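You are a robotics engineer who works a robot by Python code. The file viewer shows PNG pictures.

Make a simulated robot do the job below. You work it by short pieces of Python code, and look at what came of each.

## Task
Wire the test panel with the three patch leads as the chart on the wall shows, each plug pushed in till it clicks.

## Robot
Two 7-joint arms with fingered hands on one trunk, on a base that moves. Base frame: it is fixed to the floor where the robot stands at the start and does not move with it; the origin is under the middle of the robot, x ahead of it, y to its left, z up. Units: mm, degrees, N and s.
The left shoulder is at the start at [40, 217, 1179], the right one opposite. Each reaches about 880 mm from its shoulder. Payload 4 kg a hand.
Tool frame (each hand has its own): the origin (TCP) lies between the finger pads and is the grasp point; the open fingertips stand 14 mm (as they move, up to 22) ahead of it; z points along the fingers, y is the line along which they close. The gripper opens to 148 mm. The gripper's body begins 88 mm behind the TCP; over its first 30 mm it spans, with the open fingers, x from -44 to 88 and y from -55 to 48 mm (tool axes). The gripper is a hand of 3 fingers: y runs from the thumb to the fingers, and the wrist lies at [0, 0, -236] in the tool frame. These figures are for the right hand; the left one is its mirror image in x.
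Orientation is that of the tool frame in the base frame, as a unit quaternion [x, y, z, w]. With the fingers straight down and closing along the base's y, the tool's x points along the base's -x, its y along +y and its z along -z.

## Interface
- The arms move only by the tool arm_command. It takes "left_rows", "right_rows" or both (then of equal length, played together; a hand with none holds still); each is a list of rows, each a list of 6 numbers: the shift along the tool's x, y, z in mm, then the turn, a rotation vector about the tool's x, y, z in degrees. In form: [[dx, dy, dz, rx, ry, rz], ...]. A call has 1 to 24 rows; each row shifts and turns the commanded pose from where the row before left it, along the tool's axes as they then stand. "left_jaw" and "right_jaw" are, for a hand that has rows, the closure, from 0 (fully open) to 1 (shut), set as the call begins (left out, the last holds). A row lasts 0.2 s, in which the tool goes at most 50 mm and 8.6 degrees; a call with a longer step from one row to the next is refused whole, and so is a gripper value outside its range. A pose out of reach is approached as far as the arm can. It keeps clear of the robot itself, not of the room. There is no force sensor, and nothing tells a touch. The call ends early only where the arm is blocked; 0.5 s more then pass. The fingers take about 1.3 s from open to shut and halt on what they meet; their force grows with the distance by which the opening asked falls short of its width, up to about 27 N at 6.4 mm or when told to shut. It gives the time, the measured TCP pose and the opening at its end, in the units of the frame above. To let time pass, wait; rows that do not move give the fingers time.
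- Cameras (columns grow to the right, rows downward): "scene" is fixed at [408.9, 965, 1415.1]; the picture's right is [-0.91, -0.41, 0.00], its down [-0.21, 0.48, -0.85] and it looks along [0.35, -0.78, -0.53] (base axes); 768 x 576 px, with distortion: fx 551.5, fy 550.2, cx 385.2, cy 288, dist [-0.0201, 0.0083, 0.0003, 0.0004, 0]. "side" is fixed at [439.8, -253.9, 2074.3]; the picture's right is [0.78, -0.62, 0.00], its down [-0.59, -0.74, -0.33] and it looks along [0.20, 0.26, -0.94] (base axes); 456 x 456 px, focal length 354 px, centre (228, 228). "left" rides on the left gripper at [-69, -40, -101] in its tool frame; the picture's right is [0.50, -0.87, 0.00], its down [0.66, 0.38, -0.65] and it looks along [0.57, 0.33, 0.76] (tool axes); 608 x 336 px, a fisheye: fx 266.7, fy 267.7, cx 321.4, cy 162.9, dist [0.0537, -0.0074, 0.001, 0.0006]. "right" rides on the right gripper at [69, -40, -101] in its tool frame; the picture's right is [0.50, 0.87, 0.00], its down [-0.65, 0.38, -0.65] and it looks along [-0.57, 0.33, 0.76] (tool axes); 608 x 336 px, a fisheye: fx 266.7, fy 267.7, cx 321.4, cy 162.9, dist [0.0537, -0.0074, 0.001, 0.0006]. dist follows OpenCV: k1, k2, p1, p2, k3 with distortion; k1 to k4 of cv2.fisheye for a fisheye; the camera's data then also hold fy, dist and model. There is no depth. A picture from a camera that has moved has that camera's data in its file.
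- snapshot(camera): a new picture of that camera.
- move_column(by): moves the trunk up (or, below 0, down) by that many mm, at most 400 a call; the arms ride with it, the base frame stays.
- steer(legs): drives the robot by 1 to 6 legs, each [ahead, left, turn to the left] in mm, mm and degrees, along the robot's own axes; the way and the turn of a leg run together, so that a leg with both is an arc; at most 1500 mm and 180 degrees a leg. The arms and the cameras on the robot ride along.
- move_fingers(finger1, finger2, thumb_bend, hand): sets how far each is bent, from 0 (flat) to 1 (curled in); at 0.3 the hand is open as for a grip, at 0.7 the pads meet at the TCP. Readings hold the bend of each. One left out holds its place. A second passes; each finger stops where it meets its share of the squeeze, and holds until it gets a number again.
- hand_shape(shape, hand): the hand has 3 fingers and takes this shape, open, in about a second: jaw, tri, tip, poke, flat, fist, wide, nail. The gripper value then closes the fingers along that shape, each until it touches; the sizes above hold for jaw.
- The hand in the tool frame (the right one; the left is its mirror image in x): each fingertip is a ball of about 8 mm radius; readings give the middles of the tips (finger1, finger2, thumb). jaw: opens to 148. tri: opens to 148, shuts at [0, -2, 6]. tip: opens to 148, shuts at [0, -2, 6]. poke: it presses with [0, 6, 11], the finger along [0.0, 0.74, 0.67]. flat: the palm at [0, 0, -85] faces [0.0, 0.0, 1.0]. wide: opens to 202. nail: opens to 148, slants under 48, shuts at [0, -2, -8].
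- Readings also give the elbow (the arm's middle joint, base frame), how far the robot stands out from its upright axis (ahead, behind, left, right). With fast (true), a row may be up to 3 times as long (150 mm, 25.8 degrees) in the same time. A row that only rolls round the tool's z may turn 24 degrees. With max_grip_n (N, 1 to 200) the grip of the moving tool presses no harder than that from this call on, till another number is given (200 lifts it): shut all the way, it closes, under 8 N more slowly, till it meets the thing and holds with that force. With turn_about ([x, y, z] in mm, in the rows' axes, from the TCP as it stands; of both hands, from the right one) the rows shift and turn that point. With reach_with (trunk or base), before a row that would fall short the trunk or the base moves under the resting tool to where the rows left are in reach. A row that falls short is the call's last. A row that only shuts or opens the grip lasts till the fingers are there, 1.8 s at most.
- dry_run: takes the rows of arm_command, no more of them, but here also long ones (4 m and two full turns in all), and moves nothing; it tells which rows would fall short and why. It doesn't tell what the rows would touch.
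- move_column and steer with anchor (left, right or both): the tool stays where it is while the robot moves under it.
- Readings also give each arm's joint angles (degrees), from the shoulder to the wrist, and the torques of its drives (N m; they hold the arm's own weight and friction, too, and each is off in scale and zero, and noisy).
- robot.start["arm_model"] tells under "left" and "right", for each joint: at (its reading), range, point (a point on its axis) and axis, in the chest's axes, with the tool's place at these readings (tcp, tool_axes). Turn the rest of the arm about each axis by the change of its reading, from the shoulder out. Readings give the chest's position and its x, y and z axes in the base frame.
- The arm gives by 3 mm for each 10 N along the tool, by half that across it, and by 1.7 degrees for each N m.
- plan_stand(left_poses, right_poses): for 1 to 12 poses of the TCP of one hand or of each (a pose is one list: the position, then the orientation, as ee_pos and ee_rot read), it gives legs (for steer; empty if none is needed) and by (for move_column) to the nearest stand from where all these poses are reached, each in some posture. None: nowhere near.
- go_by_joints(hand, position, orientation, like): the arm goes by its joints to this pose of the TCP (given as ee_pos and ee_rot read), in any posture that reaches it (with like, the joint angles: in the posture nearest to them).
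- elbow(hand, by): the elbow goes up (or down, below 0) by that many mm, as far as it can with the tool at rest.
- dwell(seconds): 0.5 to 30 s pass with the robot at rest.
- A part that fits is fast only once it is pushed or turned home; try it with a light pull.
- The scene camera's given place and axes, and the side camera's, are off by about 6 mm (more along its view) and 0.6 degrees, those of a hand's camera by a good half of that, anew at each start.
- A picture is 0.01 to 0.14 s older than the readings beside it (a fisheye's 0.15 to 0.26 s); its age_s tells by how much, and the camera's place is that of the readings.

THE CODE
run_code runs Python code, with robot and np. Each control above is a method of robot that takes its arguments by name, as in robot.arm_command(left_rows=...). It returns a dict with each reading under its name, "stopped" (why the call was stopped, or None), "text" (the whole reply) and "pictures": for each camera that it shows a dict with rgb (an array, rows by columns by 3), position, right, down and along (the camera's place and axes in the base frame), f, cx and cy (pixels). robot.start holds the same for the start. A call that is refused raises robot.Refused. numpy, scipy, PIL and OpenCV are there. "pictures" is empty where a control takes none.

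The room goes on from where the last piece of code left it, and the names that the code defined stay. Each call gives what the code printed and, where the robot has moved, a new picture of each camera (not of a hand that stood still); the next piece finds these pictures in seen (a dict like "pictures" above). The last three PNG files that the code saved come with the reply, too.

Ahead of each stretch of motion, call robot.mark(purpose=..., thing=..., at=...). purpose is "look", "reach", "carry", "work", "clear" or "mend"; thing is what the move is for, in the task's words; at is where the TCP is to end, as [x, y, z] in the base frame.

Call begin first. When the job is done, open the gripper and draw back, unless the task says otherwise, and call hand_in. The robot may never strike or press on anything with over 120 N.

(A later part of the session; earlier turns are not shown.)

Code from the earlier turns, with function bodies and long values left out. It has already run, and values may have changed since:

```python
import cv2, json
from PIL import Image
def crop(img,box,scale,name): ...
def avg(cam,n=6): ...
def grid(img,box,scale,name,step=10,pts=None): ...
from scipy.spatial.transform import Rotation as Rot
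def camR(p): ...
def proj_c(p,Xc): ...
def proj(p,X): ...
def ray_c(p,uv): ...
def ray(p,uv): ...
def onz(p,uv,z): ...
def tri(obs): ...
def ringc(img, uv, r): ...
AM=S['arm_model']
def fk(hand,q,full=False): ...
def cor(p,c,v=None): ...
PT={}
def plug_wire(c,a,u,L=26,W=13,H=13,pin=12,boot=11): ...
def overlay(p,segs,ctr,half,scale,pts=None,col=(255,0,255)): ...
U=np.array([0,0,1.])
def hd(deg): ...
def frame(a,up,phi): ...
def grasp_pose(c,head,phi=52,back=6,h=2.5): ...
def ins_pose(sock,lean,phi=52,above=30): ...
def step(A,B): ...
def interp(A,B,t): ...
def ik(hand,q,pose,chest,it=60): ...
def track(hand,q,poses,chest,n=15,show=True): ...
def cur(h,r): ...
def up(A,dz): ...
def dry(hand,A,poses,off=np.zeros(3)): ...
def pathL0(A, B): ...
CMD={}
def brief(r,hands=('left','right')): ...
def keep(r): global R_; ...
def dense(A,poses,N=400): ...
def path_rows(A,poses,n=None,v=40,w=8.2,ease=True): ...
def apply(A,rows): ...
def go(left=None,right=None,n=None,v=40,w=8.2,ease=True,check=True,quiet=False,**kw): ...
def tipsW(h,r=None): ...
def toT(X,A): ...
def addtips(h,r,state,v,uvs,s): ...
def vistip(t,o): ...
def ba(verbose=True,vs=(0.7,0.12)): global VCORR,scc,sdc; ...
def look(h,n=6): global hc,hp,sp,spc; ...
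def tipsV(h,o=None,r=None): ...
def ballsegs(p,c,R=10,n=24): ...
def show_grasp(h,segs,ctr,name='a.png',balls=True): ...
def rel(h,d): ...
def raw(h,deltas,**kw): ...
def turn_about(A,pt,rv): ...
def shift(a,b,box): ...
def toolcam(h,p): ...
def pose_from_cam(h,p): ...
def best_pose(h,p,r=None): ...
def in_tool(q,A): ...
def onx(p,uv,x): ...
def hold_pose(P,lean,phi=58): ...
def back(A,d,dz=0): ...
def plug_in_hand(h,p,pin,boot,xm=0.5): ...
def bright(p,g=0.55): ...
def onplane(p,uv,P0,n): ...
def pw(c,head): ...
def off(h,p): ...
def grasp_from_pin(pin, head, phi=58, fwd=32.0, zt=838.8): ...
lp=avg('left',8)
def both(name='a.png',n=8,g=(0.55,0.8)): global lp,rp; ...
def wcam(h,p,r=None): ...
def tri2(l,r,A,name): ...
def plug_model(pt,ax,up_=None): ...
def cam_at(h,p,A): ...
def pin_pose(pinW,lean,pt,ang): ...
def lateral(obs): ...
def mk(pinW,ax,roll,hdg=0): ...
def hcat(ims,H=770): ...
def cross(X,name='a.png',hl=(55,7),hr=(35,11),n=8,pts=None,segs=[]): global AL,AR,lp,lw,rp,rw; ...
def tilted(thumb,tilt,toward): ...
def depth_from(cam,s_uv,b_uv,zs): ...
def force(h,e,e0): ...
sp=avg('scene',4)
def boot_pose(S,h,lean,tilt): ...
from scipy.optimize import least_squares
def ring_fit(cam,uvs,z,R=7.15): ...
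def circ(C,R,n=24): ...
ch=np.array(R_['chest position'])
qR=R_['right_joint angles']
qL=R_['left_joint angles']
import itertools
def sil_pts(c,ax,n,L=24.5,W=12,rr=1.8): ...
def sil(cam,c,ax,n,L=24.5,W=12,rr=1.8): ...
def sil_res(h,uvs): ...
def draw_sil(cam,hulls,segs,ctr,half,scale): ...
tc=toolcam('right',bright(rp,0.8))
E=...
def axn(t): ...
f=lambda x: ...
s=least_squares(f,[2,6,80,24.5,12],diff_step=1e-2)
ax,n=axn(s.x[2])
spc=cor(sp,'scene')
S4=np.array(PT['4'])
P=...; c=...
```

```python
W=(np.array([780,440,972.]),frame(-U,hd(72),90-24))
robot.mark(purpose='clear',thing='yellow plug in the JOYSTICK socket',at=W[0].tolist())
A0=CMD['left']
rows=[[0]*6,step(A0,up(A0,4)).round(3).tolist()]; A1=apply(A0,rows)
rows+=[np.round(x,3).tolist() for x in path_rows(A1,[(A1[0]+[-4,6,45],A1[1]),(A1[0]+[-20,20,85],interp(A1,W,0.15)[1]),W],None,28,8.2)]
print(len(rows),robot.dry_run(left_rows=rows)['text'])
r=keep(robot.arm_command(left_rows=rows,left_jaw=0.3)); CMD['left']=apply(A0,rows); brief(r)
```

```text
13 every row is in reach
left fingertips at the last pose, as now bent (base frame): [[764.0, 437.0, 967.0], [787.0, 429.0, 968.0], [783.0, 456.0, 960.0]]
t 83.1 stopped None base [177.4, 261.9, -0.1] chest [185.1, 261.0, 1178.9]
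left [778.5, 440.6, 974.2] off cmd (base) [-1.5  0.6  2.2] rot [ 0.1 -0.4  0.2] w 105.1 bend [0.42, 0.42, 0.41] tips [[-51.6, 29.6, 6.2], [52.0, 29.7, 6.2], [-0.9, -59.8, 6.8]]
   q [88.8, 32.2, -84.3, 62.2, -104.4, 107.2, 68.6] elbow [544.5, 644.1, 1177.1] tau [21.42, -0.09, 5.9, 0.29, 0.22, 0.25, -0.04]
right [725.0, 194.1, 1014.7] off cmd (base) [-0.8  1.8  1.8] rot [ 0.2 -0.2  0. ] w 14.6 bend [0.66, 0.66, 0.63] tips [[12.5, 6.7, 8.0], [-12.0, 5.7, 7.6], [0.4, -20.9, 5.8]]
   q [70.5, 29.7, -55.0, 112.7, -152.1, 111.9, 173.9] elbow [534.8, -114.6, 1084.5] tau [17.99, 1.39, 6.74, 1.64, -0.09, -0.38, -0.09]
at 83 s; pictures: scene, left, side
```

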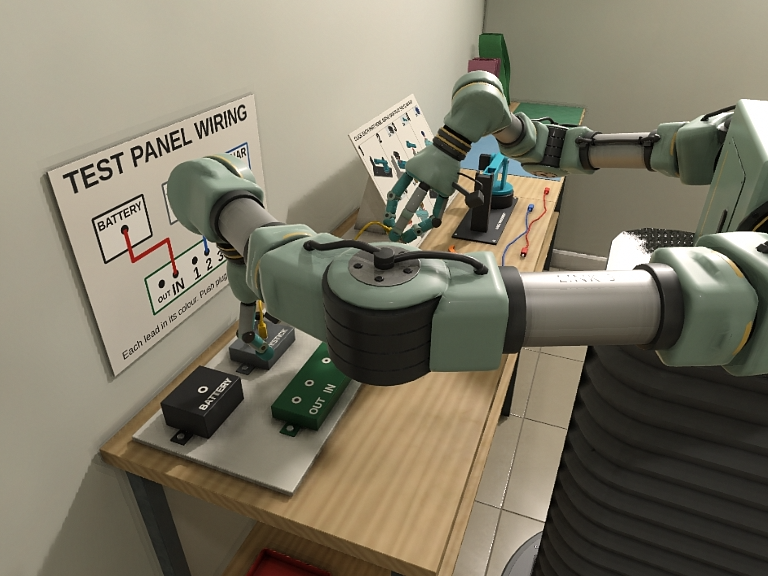

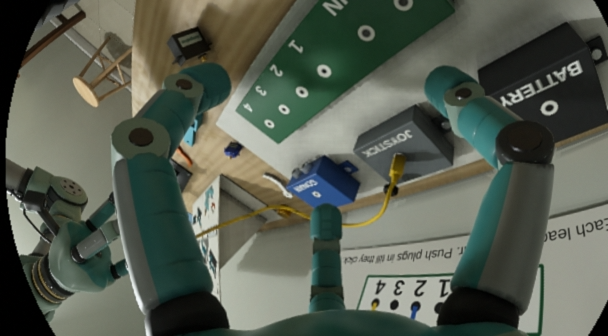

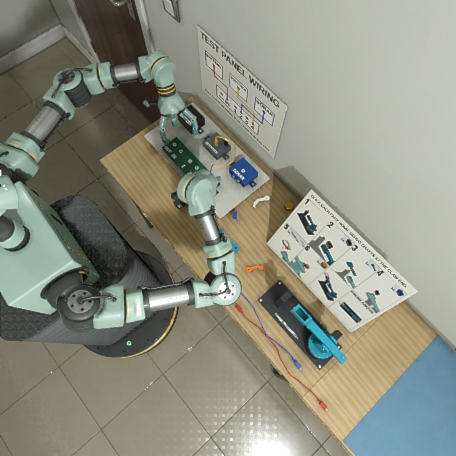

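```python
PR=np.array([0.3,6.2,7.8])
def pinch_pose(P,lean,tilt,pp=PR):
    Q=frame(-U,hd(lean),90-tilt); return np.array(P,float)-Q@pp,Q
P0=CMD['right'][0]+CMD['right'][1]@PR; print(P0)
P1=np.array([757,272,900.])
wps=[]
for t in (0.25,0.5,0.75,1.0):
    P=P0+(P1-P0)*np.array([t,t,t**2.2]); wps.append(pinch_pose(P,-140+110*t,32-90*t))
track('right',R_['right_joint angles'],wps,ch)
rows=[np.round(x,3).tolist() for x in path_rows(CMD['right'],wps,None,40,8.2)]
print(len(rows),robot.dry_run(right_rows=rows)['text'])
```

```text
[ 732.78  198.53 1009.52]
right [ 736.  210. 1011.] q [  95.   21.  -87.   84. -117.  104.  143.] err 0.2 worst 0.3 elbow [ 571.  -60. 1214.] wrist [ 721.  174. 1244.]
right [746. 231. 995.] q [ 102.    3. -105.   66. -117.  114.  108.] err 0.1 worst 0.2 elbow [ 580.   57. 1253.] wrist [ 741.  284. 1224.]
right [751. 253. 961.] q [ 104.   -9. -118.   71. -128.  111.   99.] err 0.1 worst 0.1 elbow [ 571.  130. 1251.] wrist [ 678.  369. 1153.]
right [754. 274. 909.] q [ 101.  -17. -134.   88. -151.  105.  110.] err 0.2 worst 0.2 elbow [ 563.  170. 1225.] wrist [ 581.  374. 1034.]
19 every row is in reach
right fingertips at the last pose, as now bent (base frame): [[750.0, 261.0, 902.0], [763.0, 283.0, 902.0], [768.0, 266.0, 926.0]]
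at 83 s; pictures: scene, side
```

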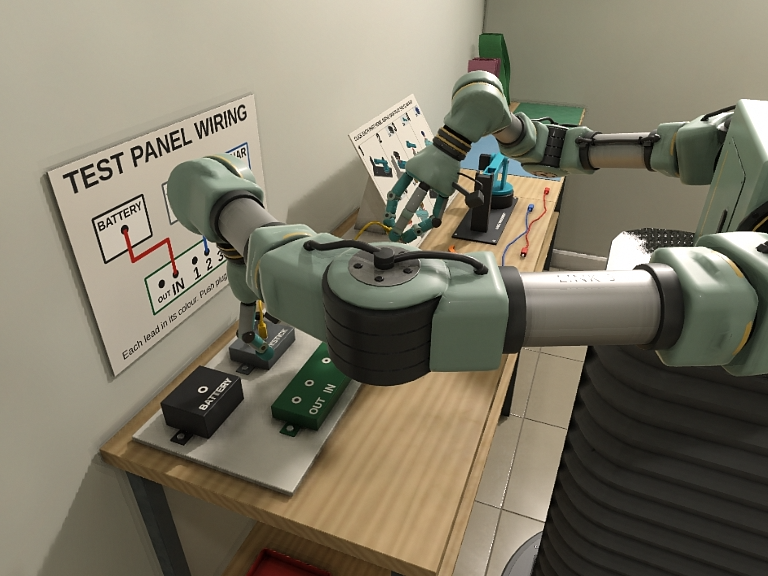

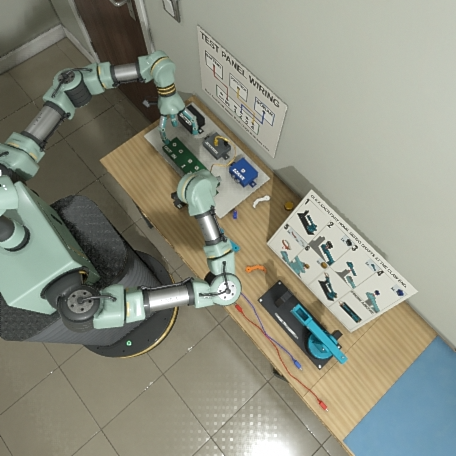

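```python
robot.mark(purpose='mend',thing='yellow plug: swing it back in the pinch on the strip',at=pinch_pose([757,272,860],-30,-58)[0].round().tolist())
r=go(right=wps)
freeR=R_['right_joint torques']
cross(np.array([757,272,880.]),hl=(55,7),hr=(70,6),n=6); print(off('right',rp))
```

```text
rows 19
t 87.4 stopped None base [177.4, 261.9, -0.1] chest [184.8, 262.3, 1176.5]
right [753.8, 275.3, 911.0] off cmd (base) [-0.5  1.4  1.6] rot [-0.3  0.1  0.1] w 14.6 bend [0.66, 0.66, 0.63] tips [[12.4, 6.3, 7.8], [-12.0, 5.7, 7.6], [0.4, -20.9, 5.8]]
   q [98.2, -13.8, -127.7, 88.7, -160.1, 113.7, 103.2] elbow [568.3, 149.6, 1208.6] tau [18.6, 1.39, 5.46, -1.11, -0.29, 0.21, -0.09]
[-0.81  1.49  1.63]
at 88 s; pictures: scene, right, side, a.png
```

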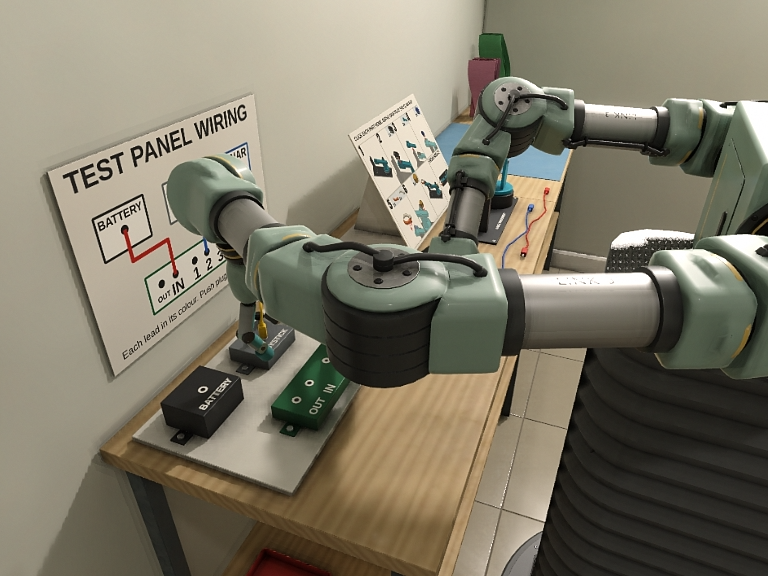

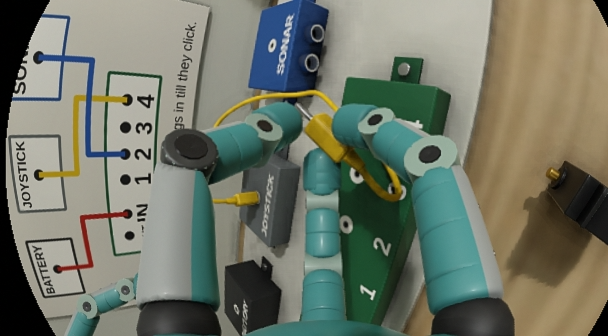

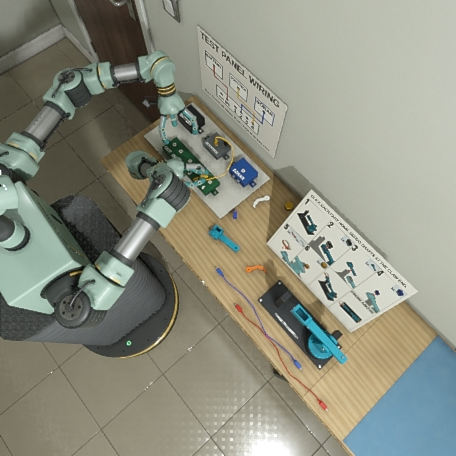

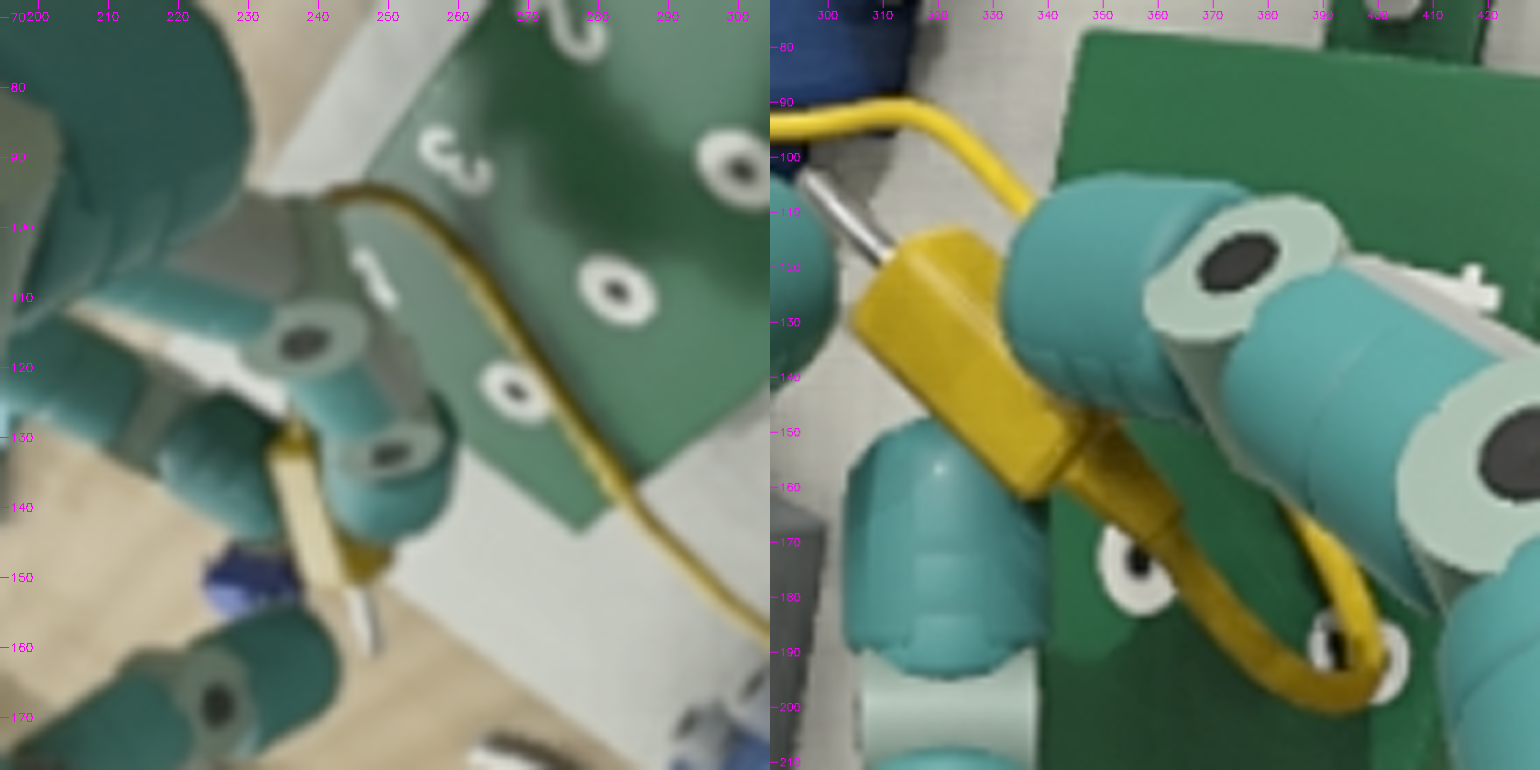

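```python
pt,ax=plug_in_hand('right',rp,(295.5,102.7),(360.5,167.5),0.3)
T=np.array([0.4,-20.9,5.8]); P=PR; n=np.array([0,-ax[2],ax[1]])
print('thumb s,t',(T-(pt-ax*27.5))@ax,(T-pt)@n)
tc=toolcam('right',bright(rp,0.8)); c=pt-ax*27.5
Image.fromarray(draw_sil(tc,[sil(tc,c,ax,n)],[(c+ax*27.5,c-ax*23)],c,55,9)).save('a.png')
Image.fromarray(lp['rgb']).resize((1520,840),Image.LANCZOS).save('b.png')
```

```text
pin [  0.3  -18.    30.31] boot [ 0.3  21.48 -1.42] len 50.7 angle 51.2 reported pinch: behind tip 34.2 above axis 2.8
thumb s,t 14.408981480610715 20.9175919088354
at 88 s; pictures: a.png, b.png
```

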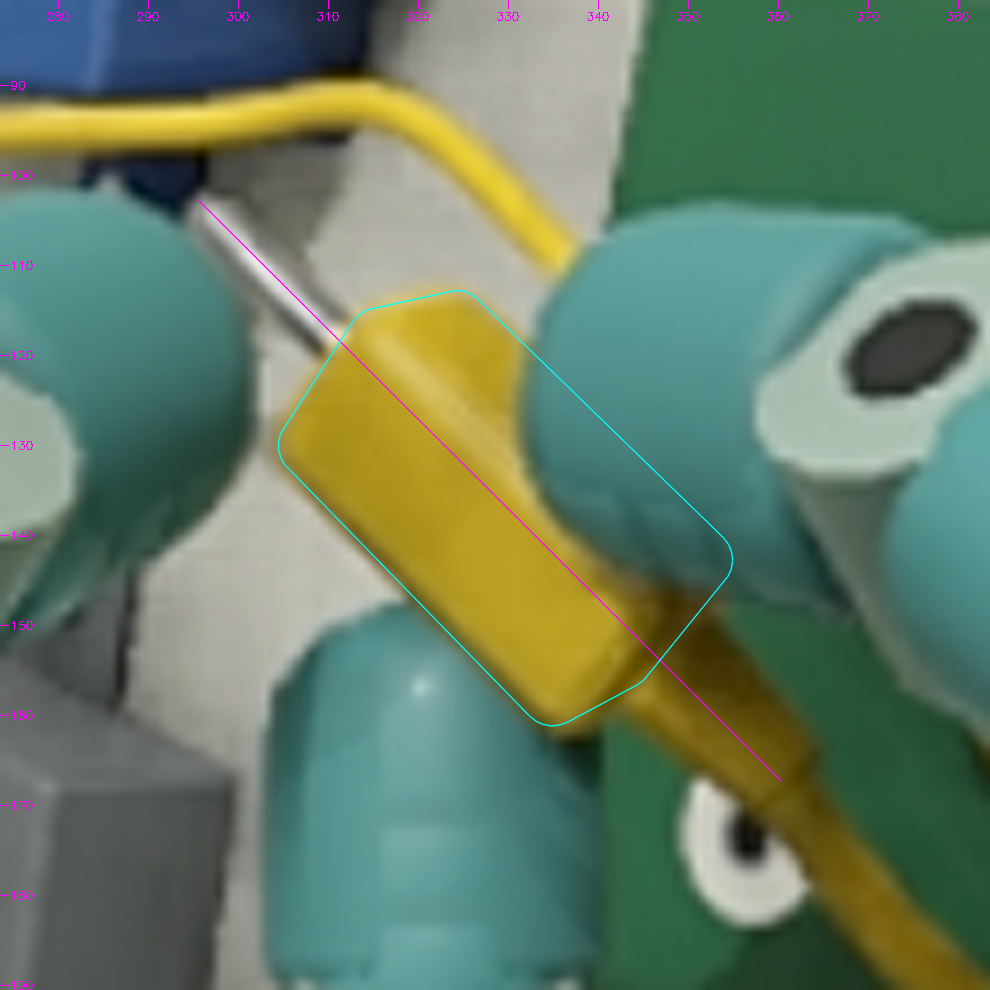

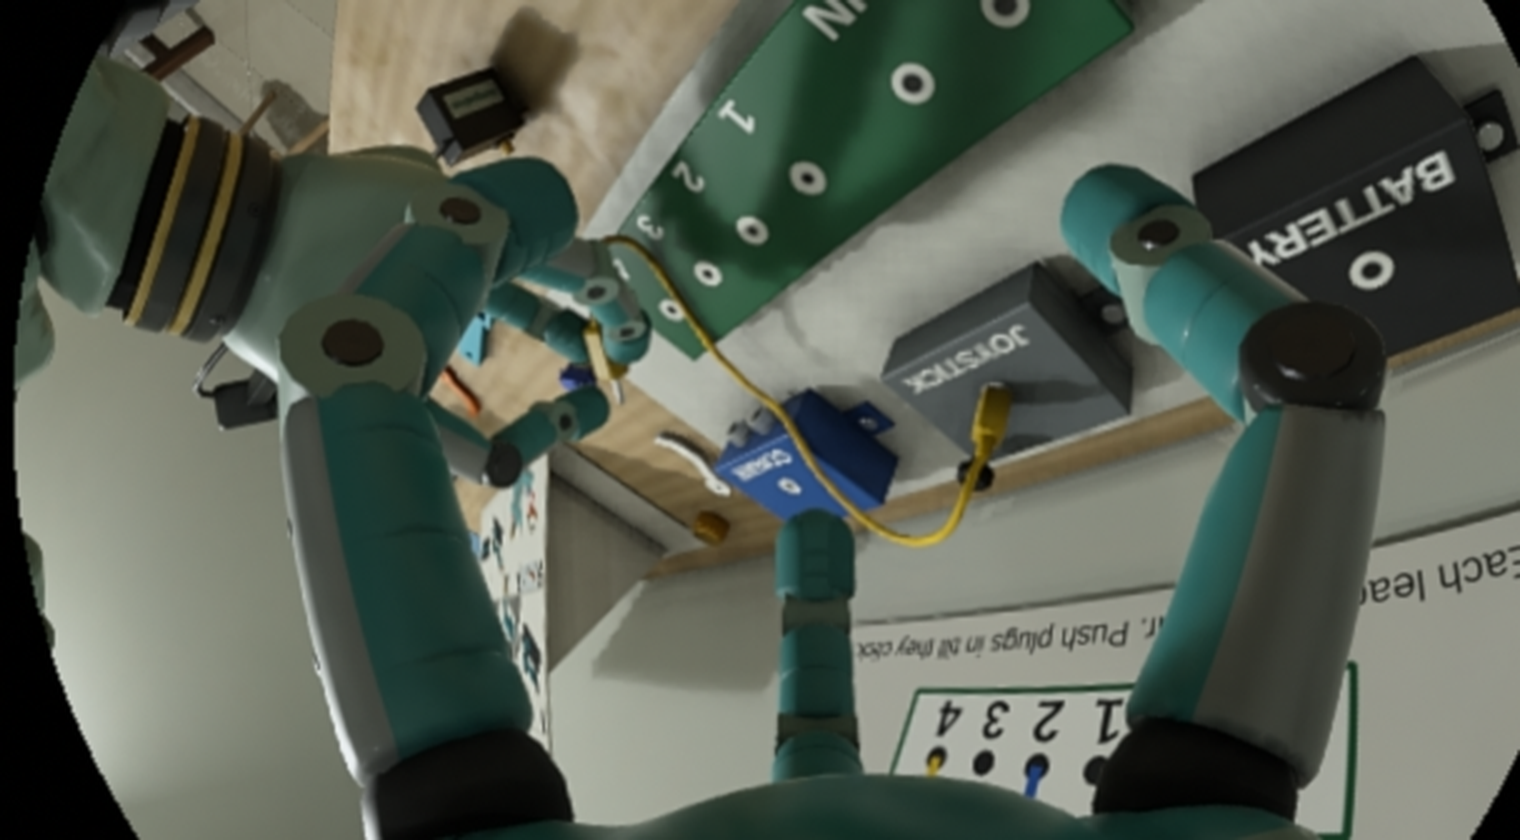

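```python
r=keep(robot.move_fingers(thumb_bend=0.707,hand='right')); brief(r,['right'])
rp=avg('right',8); Image.fromarray(grid(bright(rp,0.8)['rgb'],(280,80,380,190),9,None)).save('a.png')
```

```text
t 88.7 stopped None base [177.4, 261.9, -0.1] chest [184.8, 262.2, 1176.5]
right [753.8, 274.7, 911.8] off cmd (base) [-0.5  0.8  2.4] rot [-0.3  0.1 -0.1] w 3.7 bend [0.66, 0.67, 0.7] tips [[12.4, 6.3, 7.8], [-9.2, 5.0, 9.7], [0.2, -8.4, 6.1]]
   q [98.3, -13.7, -127.6, 88.9, -160.0, 113.7, 103.2] elbow [565.8, 149.2, 1209.7] tau [18.21, 1.12, 4.99, -0.93, -0.37, 0.14, -0.11]
at 89 s; pictures: scene, right, side, a.png
```

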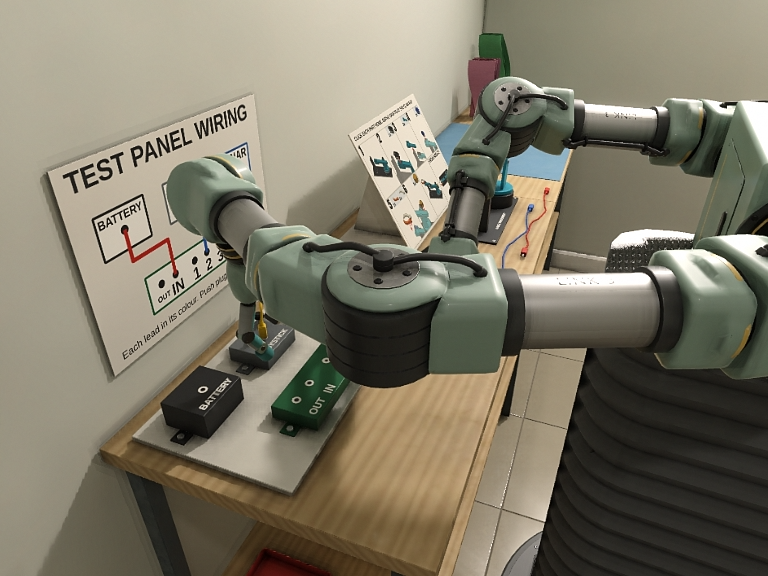

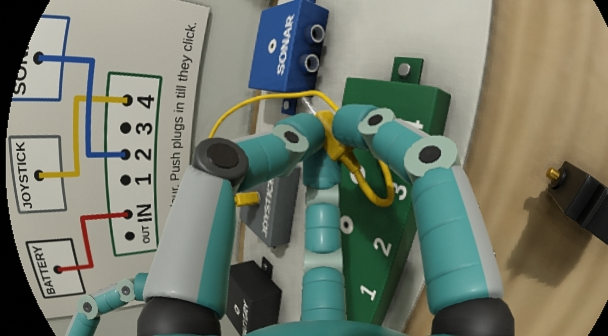

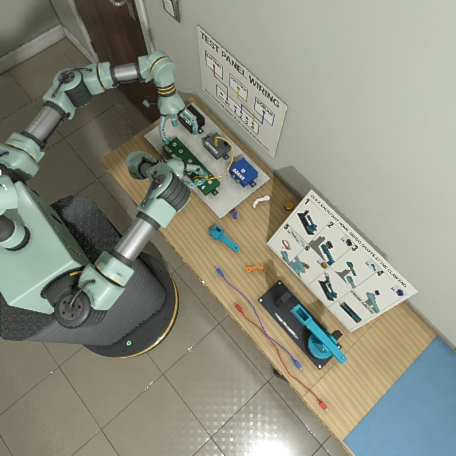

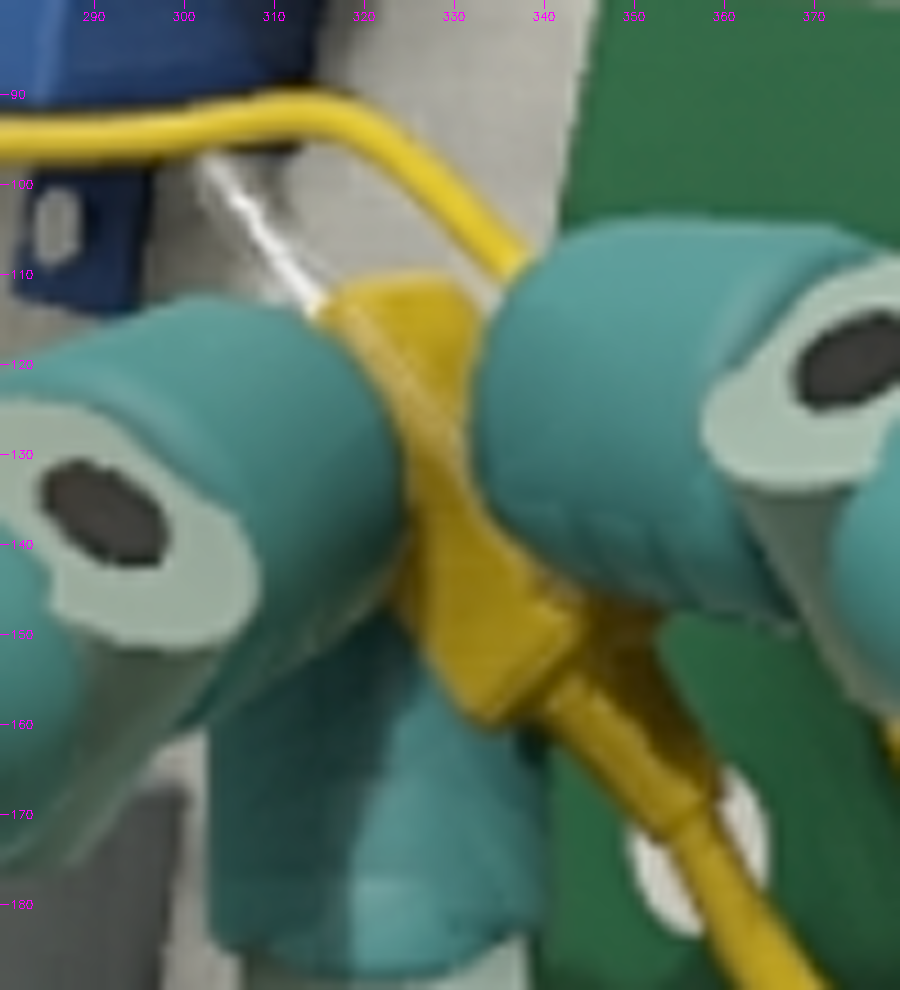

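```python
pt,ax=plug_in_hand('right',rp,(302.3,97),(356,170),0.8)
lp=avg('left',8); lw=wcam('left',bright(lp,0.7)); AR=best_pose('right',rp)
c=pt-ax*27.5; n=np.array([0,-ax[2],ax[1]])
cW,axW,nW=AR[0]+AR[1]@c,AR[1]@ax,AR[1]@n
tc=toolcam('right',bright(rp,0.8))
a=draw_sil(tc,[sil(tc,c,ax,n)],[(c+ax*27.5,c-ax*23)],c,55,7)
b=draw_sil(lw,[sil(lw,cW,axW,nW)],[(cW+axW*27.5,cW-axW*23)],cW,32,12)
Image.fromarray(hcat([a,b])).save('a.png')
ang=np.degrees(np.arctan2(-ax[1],ax[2]))
for lean in(-110,-120,-130):
    H=pin_pose(S4+U*40,lean,pt,ang); print(lean); track('right',R_['right_joint angles'],[pinch_pose([765,268,950],-60,-20),H],ch)
```

```text
pin [  0.8  -14.62  39.79] boot [ 0.8 17.8 -5.8] len 55.9 angle 35.4 reported pinch: behind tip 39.4 above axis 1.6
-110
right [767. 265. 959.] q [  93.   -3.  -96.   63. -142.  121.   84.] err 0.2 worst 0.3 elbow [ 584.   95. 1197.] wrist [ 726.  335. 1181.]
right [774. 248. 933.] q [  61.   20.  -50.   86. -139.   97.  131.] err 0.0 worst 0.0 elbow [ 538.  -60. 1027.] wrist [ 728.  120. 1125.]
-120
right [767. 265. 959.] q [  93.   -3.  -96.   63. -142.  121.   84.] err 0.2 worst 0.3 elbow [ 584.   95. 1197.] wrist [ 726.  335. 1181.]
right [773. 249. 933.] q [  59.   20.  -50.   92. -147.   97.  145.] err 0.0 worst 0.0 elbow [ 532.  -62. 1018.] wrist [ 704.  130. 1125.]
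-130
right [767. 265. 959.] q [  93.   -3.  -96.   63. -142.  121.   84.] err 0.2 worst 0.3 elbow [ 584.   95. 1197.] wrist [ 726.  335. 1181.]
right [771. 250. 933.] q [  59.   20.  -52.   97. -154.   98.  159.] err 0.0 worst 0.0 elbow [ 531.  -61. 1014.] wrist [ 683.  145. 1125.]
at 89 s; pictures: a.png
```

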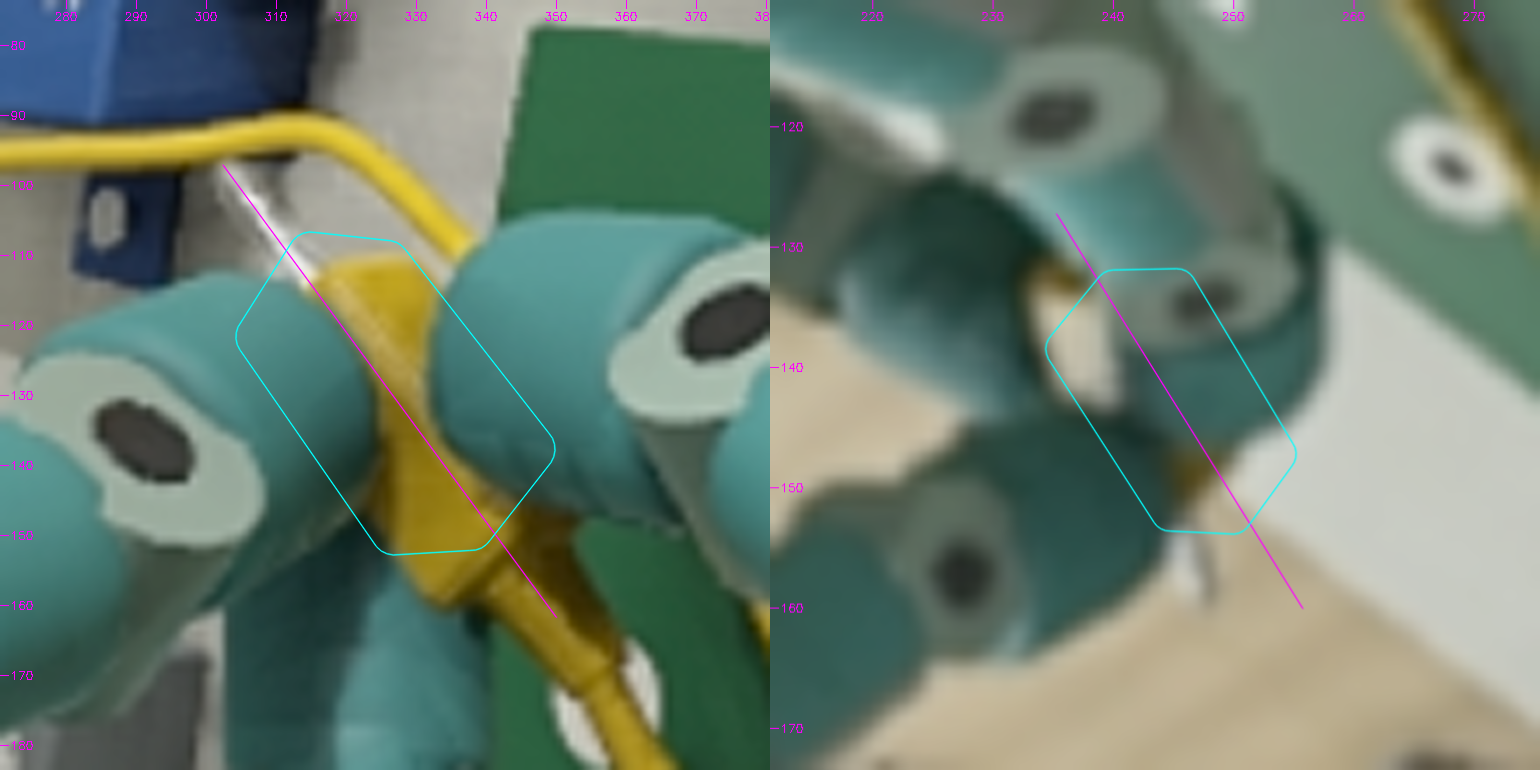

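```python
rw=wcam('right',bright(rp,0.8))
X,res=tri([(rw,np.array([302.3,97])),(lw,np.array([248,159.8]))]); print('pin tip tool',toT(X,AR),res)
X,res=tri([(rw,np.array([295.5,102.7])),(lw,np.array([248,160.5]))]); print('before: pin tip tool',toT(X,AR),res)
X,res=tri([(rw,np.array([313.5,113])),(lw,np.array([246,151]))]); print('pin root tool',toT(X,AR),res)
a=grid(bright(lp,0.7)['rgb'],(210,105,270,170),14,None,5); b=grid(bright(rp,0.8)['rgb'],(290,90,370,180),10,None,10)
Image.fromarray(hcat([a,b],900)).save('a.png')
for k in range(3):
    e=robot.dry_run(right_rows=[[0]*6]); print(e['text'])
```

```text
pin tip tool [[  4.99 -16.12  30.91]] [array([0.19, 0.1 ]), array([-0. ,  0.1])]
before: pin tip tool [[  1.62 -17.82  27.67]] [array([1.01, 0.53]), array([-0.01,  0.54])]
pin root tool [[ 2.98 -7.38 23.44]] [array([0.78, 0.43]), array([0.02, 0.42])]
every row is in reach
right fingertips at the last pose, as now bent (base frame): [[751.0, 262.0, 902.0], [764.0, 280.0, 902.0], [762.0, 270.0, 915.0]]
every row is in reach
right fingertips at the last pose, as now bent (base frame): [[751.0, 262.0, 902.0], [764.0, 280.0, 902.0], [762.0, 270.0, 915.0]]
every row is in reach
right fingertips at the last pose, as now bent (base frame): [[751.0, 262.0, 902.0], [764.0, 280.0, 902.0], [762.0, 270.0, 915.0]]
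at 89 s; pictures: scene, side, a.png
```

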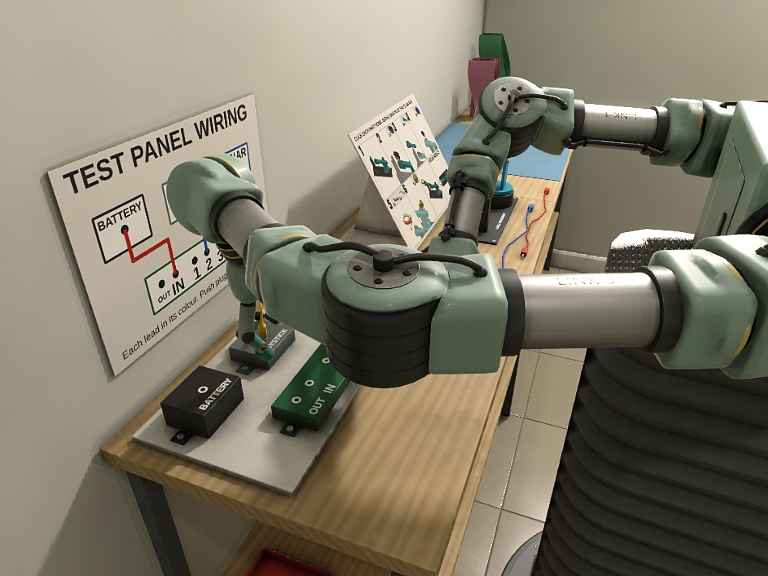

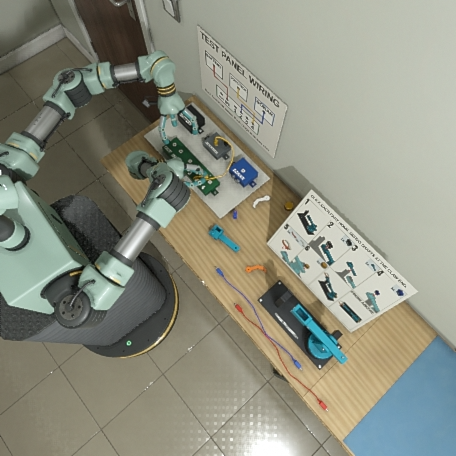

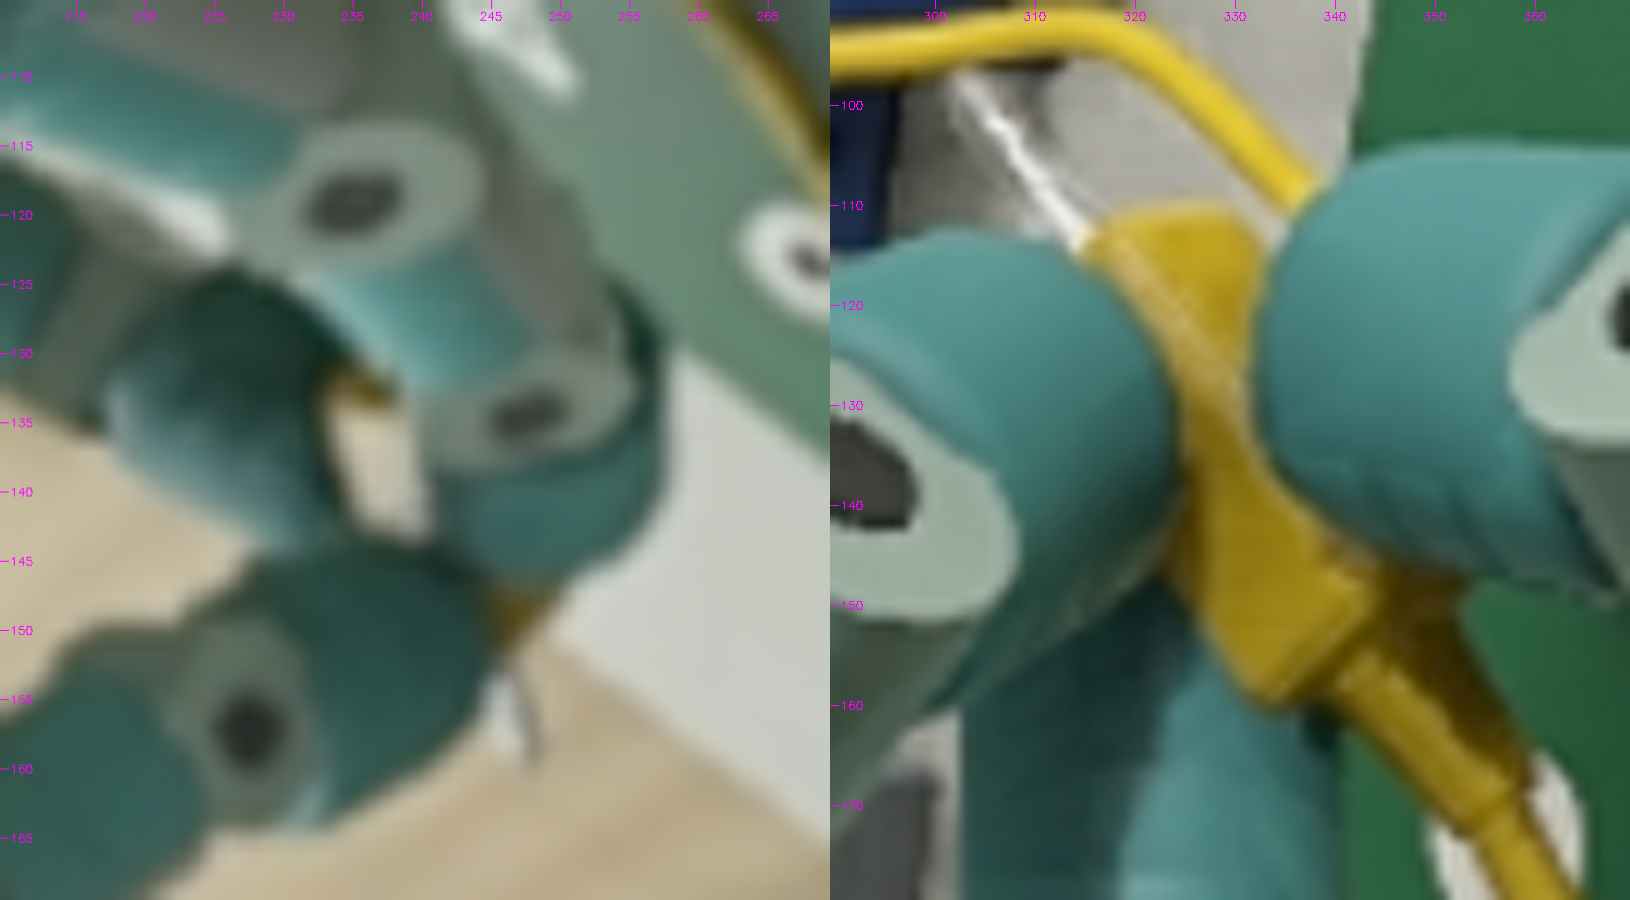

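```python
def pose6(x):
    Rm=Rot.from_rotvec([np.radians(x[3]),0,0]).as_matrix()@Rot.from_rotvec([0,np.radians(x[4]),0]).as_matrix()@Rot.from_rotvec([0,0,np.radians(x[5])]).as_matrix()
    return np.array(x[:3]),Rm[:,2],-Rm[:,1]
def fit6(tc,E,pin,boot,x0,extra=None,LP=27.7,LB=23.0):
    def f(x):
        c,a,n=pose6(x); r=[sil_res(sil(tc,c,a,n,24.3,12.1),E)] if len(E) else []
        if pin is not None: r.append(proj(tc,c+a*LP)[0]-pin)
        if boot is not None: r.append(proj(tc,c-a*LB)[0]-boot)
        if extra: r.append(extra(c,a,n))
        return np.concatenate(r)
    def jac(x):
        f0=f(x); return np.array([(f(x+np.eye(6)[i]*0.1)-f0)/0.1 for i in range(6)]).T
    s=least_squares(f,x0,jac); c,a,n=pose6(s.x)
    print('fit',s.x.round(1),'rms %.2f'%np.sqrt((s.fun**2).mean()),'pin',(c+a*LP).round(1),'axis',a.round(3)); return s.x
E=[(317,111.5),(323,110.3),(329,110.3),(332,112.5),(324,147),(328,153),(332,159),(334.5,160.5),(338,159)]
x6=fit6(tc,E,np.array([302.3,97]),np.array([356,170]),[1,2,12,41,5,0],lambda c,a,n: np.r_[((c+a*27.7)[0]-3.7)*0.7,((np.array([12.4,6.3,7.8])-c)@np.cross(a,n)-12.2)*0.7])
c,a_,n=pose6(x6)
Image.fromarray(draw_sil(tc,[sil(tc,c,a_,n)],[(c+a_*27.7,c-a_*23)],c,55,8)).save('a.png')
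for nm,t in zip(('f1','f2','th'),R_['right_fingertips']): d=np.array(t)-c; print(nm,'s %.1f n %.1f side %.1f'%(d@a_,d@n,d@np.cross(a_,n)))
```

```text
fit [ 1.2  4.1 14.1 46.3  6.3  1.6] rms 0.77 pin [  4.3 -15.8  33.1] axis [ 0.11 -0.72  0.69]
f1 s -4.7 n 3.3 side 11.7
f2 s -4.8 n 2.2 side -10.0
th s 3.3 n 14.3 side -1.8
at 89 s; pictures: a.png
```

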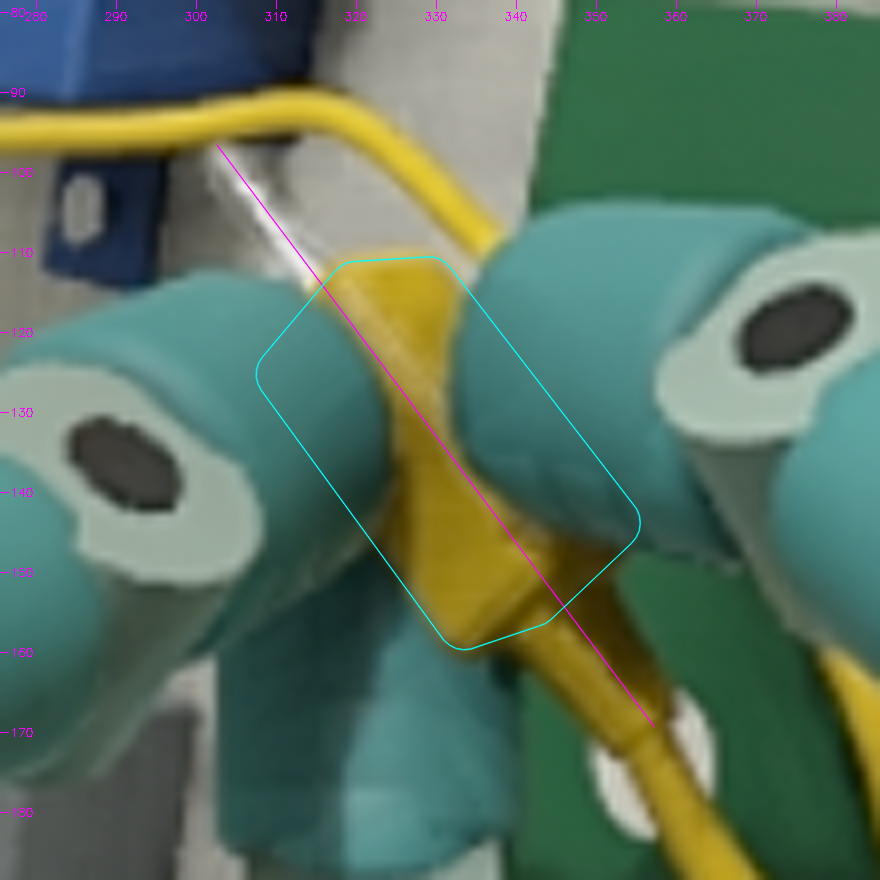

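```python
def upright(pinW,lean,pt,a,down=-U):
    # pose with the plug's axis a (tool) pointing down and the thumb side toward 'lean'
    t=np.array([0,-1.,0]); t=t-a*(t@a); t/=np.linalg.norm(t)
    h=hd(lean); h=h-down*(h@down); h/=np.linalg.norm(h)
    Q=np.array([down,h,np.cross(down,h)]).T@np.array([a,t,np.cross(a,t)])
    return np.array(pinW,float)-Q@pt,Q
ptR,axR=c+a_*27.7,a_
H=upright(S4+U*14-np.array([-0.6,1.2,2.0]),-122,ptR,axR)
wps=[pinch_pose([760,270,930],-42,-40),pinch_pose([766,266,948],-68,-8),pinch_pose([772,261,940],-98,24),up(H,14),H]
track('right',R_['right_joint angles'],wps,ch)
robot.mark(purpose='carry',thing='yellow plug to socket 4',at=H[0].round().tolist())
r=go(right=wps)
freeR=R_['right_joint torques']
cross(S4+U*15,hl=(30,13),hr=(55,7),n=8); print(off('right',rp))
```

```text
right [760. 270. 940.] q [  95.   -7. -110.   78. -151.  117.   89.] err 0.1 worst 0.1 elbow [ 580.  114. 1205.] wrist [ 647.  372. 1121.]
right [768. 261. 957.] q [  90.    1.  -88.   60. -137.  119.   86.] err 0.1 worst 0.1 elbow [ 587.   69. 1182.] wrist [ 756.  292. 1190.]
right [771. 252. 945.] q [  72.   16.  -61.   75. -135.  105.  117.] err 0.0 worst 0.3 elbow [ 567.  -33. 1086.] wrist [ 758.  157. 1160.]
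right [770. 247. 913.] q [  49.   23.  -49.  104. -159.   83.  159.] err 0.0 worst 0.0 elbow [493. -80. 968.] wrist [ 650.  125. 1075.]
right [770. 247. 899.] q [  47.   23.  -49.  103. -159.   82.  159.] err 0.0 worst 0.0 elbow [488. -79. 961.] wrist [ 650.  125. 1061.]
rows 19
t 93.0 stopped None base [177.4, 261.9, -0.1] chest [185.4, 260.4, 1178.8]
right [770.6, 247.9, 900.2] off cmd (base) [0.2 0.7 1.6] rot [-0.   0.1  0. ] w 3.6 bend [0.66, 0.67, 0.7] tips [[13.3, 6.4, 8.5], [-9.5, 5.2, 9.8], [-0.5, -7.6, 6.1]]
   q [52.8, 26.6, -57.1, 103.9, -155.0, 75.8, 167.2] elbow [496.9, -100.1, 988.3] tau [17.44, 0.76, 6.36, 4.08, -0.11, -0.44, -0.04]
[0.42 0.43 1.33]
at 93 s; pictures: scene, right, side, a.png
```

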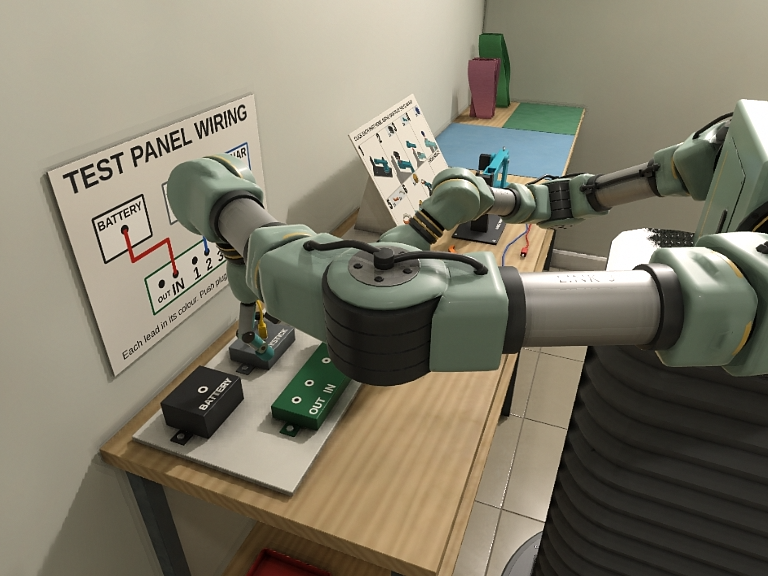

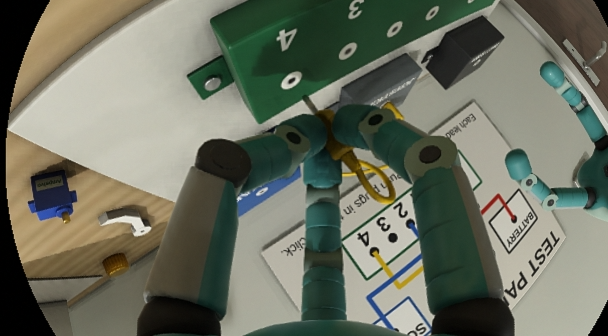

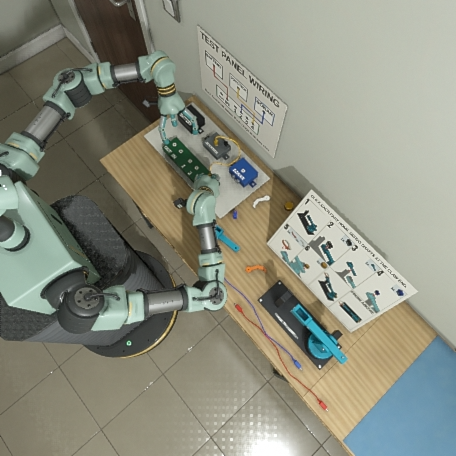

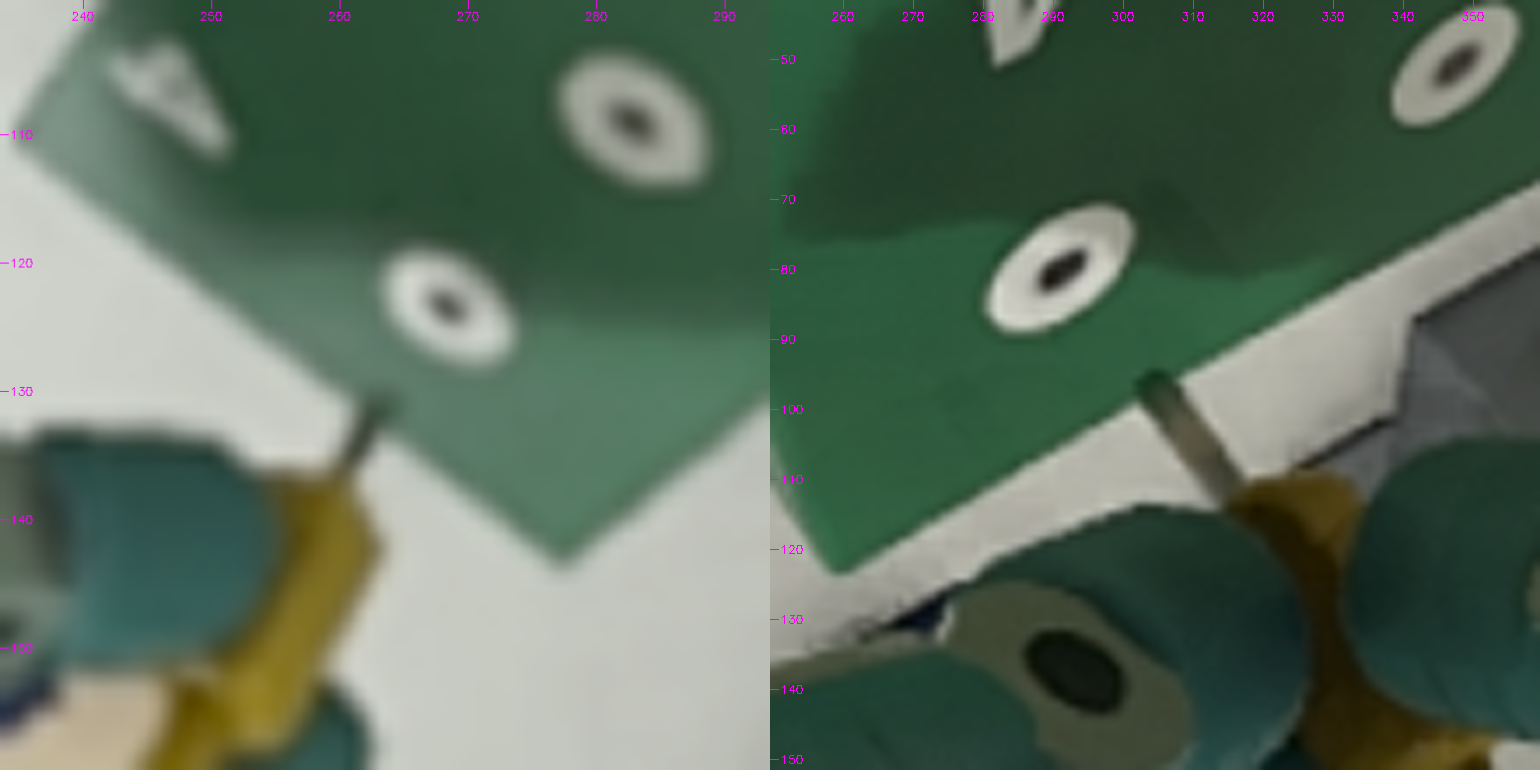

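```python
def anchor(cam,uv,S):
    # shift the camera so that the socket's pixel ray passes through S
    d=ray(cam,np.array(uv,float)); v=S-cam['position']; q=dict(cam); q['position']=cam['position']+(v-d*(v@d)); return q
def rel_pin(sl,sr,tl,tr,ll=None,lr=None):
    S,res=tri([(lw,np.array(sl,float)),(rw,np.array(sr,float))]); a,b=anchor(lw,sl,S),anchor(rw,sr,S)
    T,res2=tri([(a,np.array(tl,float)),(b,np.array(tr,float))])
    print('socket',S.round(1),np.round(res,1).tolist(),'tip-socket',(T-S).round(2),np.round(res2,2).tolist())
    ax=None
    if ll is not None:
        n1=np.cross(ray(a,np.array(ll[0],float)),ray(a,np.array(ll[1],float))); n2=np.cross(ray(b,np.array(lr[0],float)),ray(b,np.array(lr[1],float)))
        ax=np.cross(n1,n2); ax/=np.linalg.norm(ax); ax*=-np.sign(ax[2]); print('axis',ax.round(3),'slant %.1f'%np.degrees(np.arccos(-ax[2])))
    return S,T,ax,a,b
sl=ringc(lp['rgb'],(268,123),8)[0]; sr=ringc(rp['rgb'],(291,80),15)[0]; print(sl,sr)
S,T,ax,ca,cb=rel_pin(sl,sr,(263.0,130.7),(304.3,95.7),[(263,130.7),(260.3,136)],[(304.3,95.7),(315.5,112)])
nW=hd(-122); 
ims=[]
for cam,h,s in((ca,26,15),(cb,55,7)):
    cc=T+U*27.7; ims.append(draw_sil(cam,[sil(cam,cc,-U,nW)],[(T,T+U*50.7)],T+U*22,h,s))
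Image.fromarray(hcat(ims)).save('a.png')
```

```text
[268.32 123.7 ] [290.84  80.15]
socket [776.4 257.5 853.8] [[0.0, -0.3], [0.0, 0.6]] tip-socket [-0.7   0.36 13.5 ] [[0.01, -0.1], [0.01, 0.22]]
axis [-0.11  0.01 -0.99] slant 6.2
at 93 s; pictures: a.png
```

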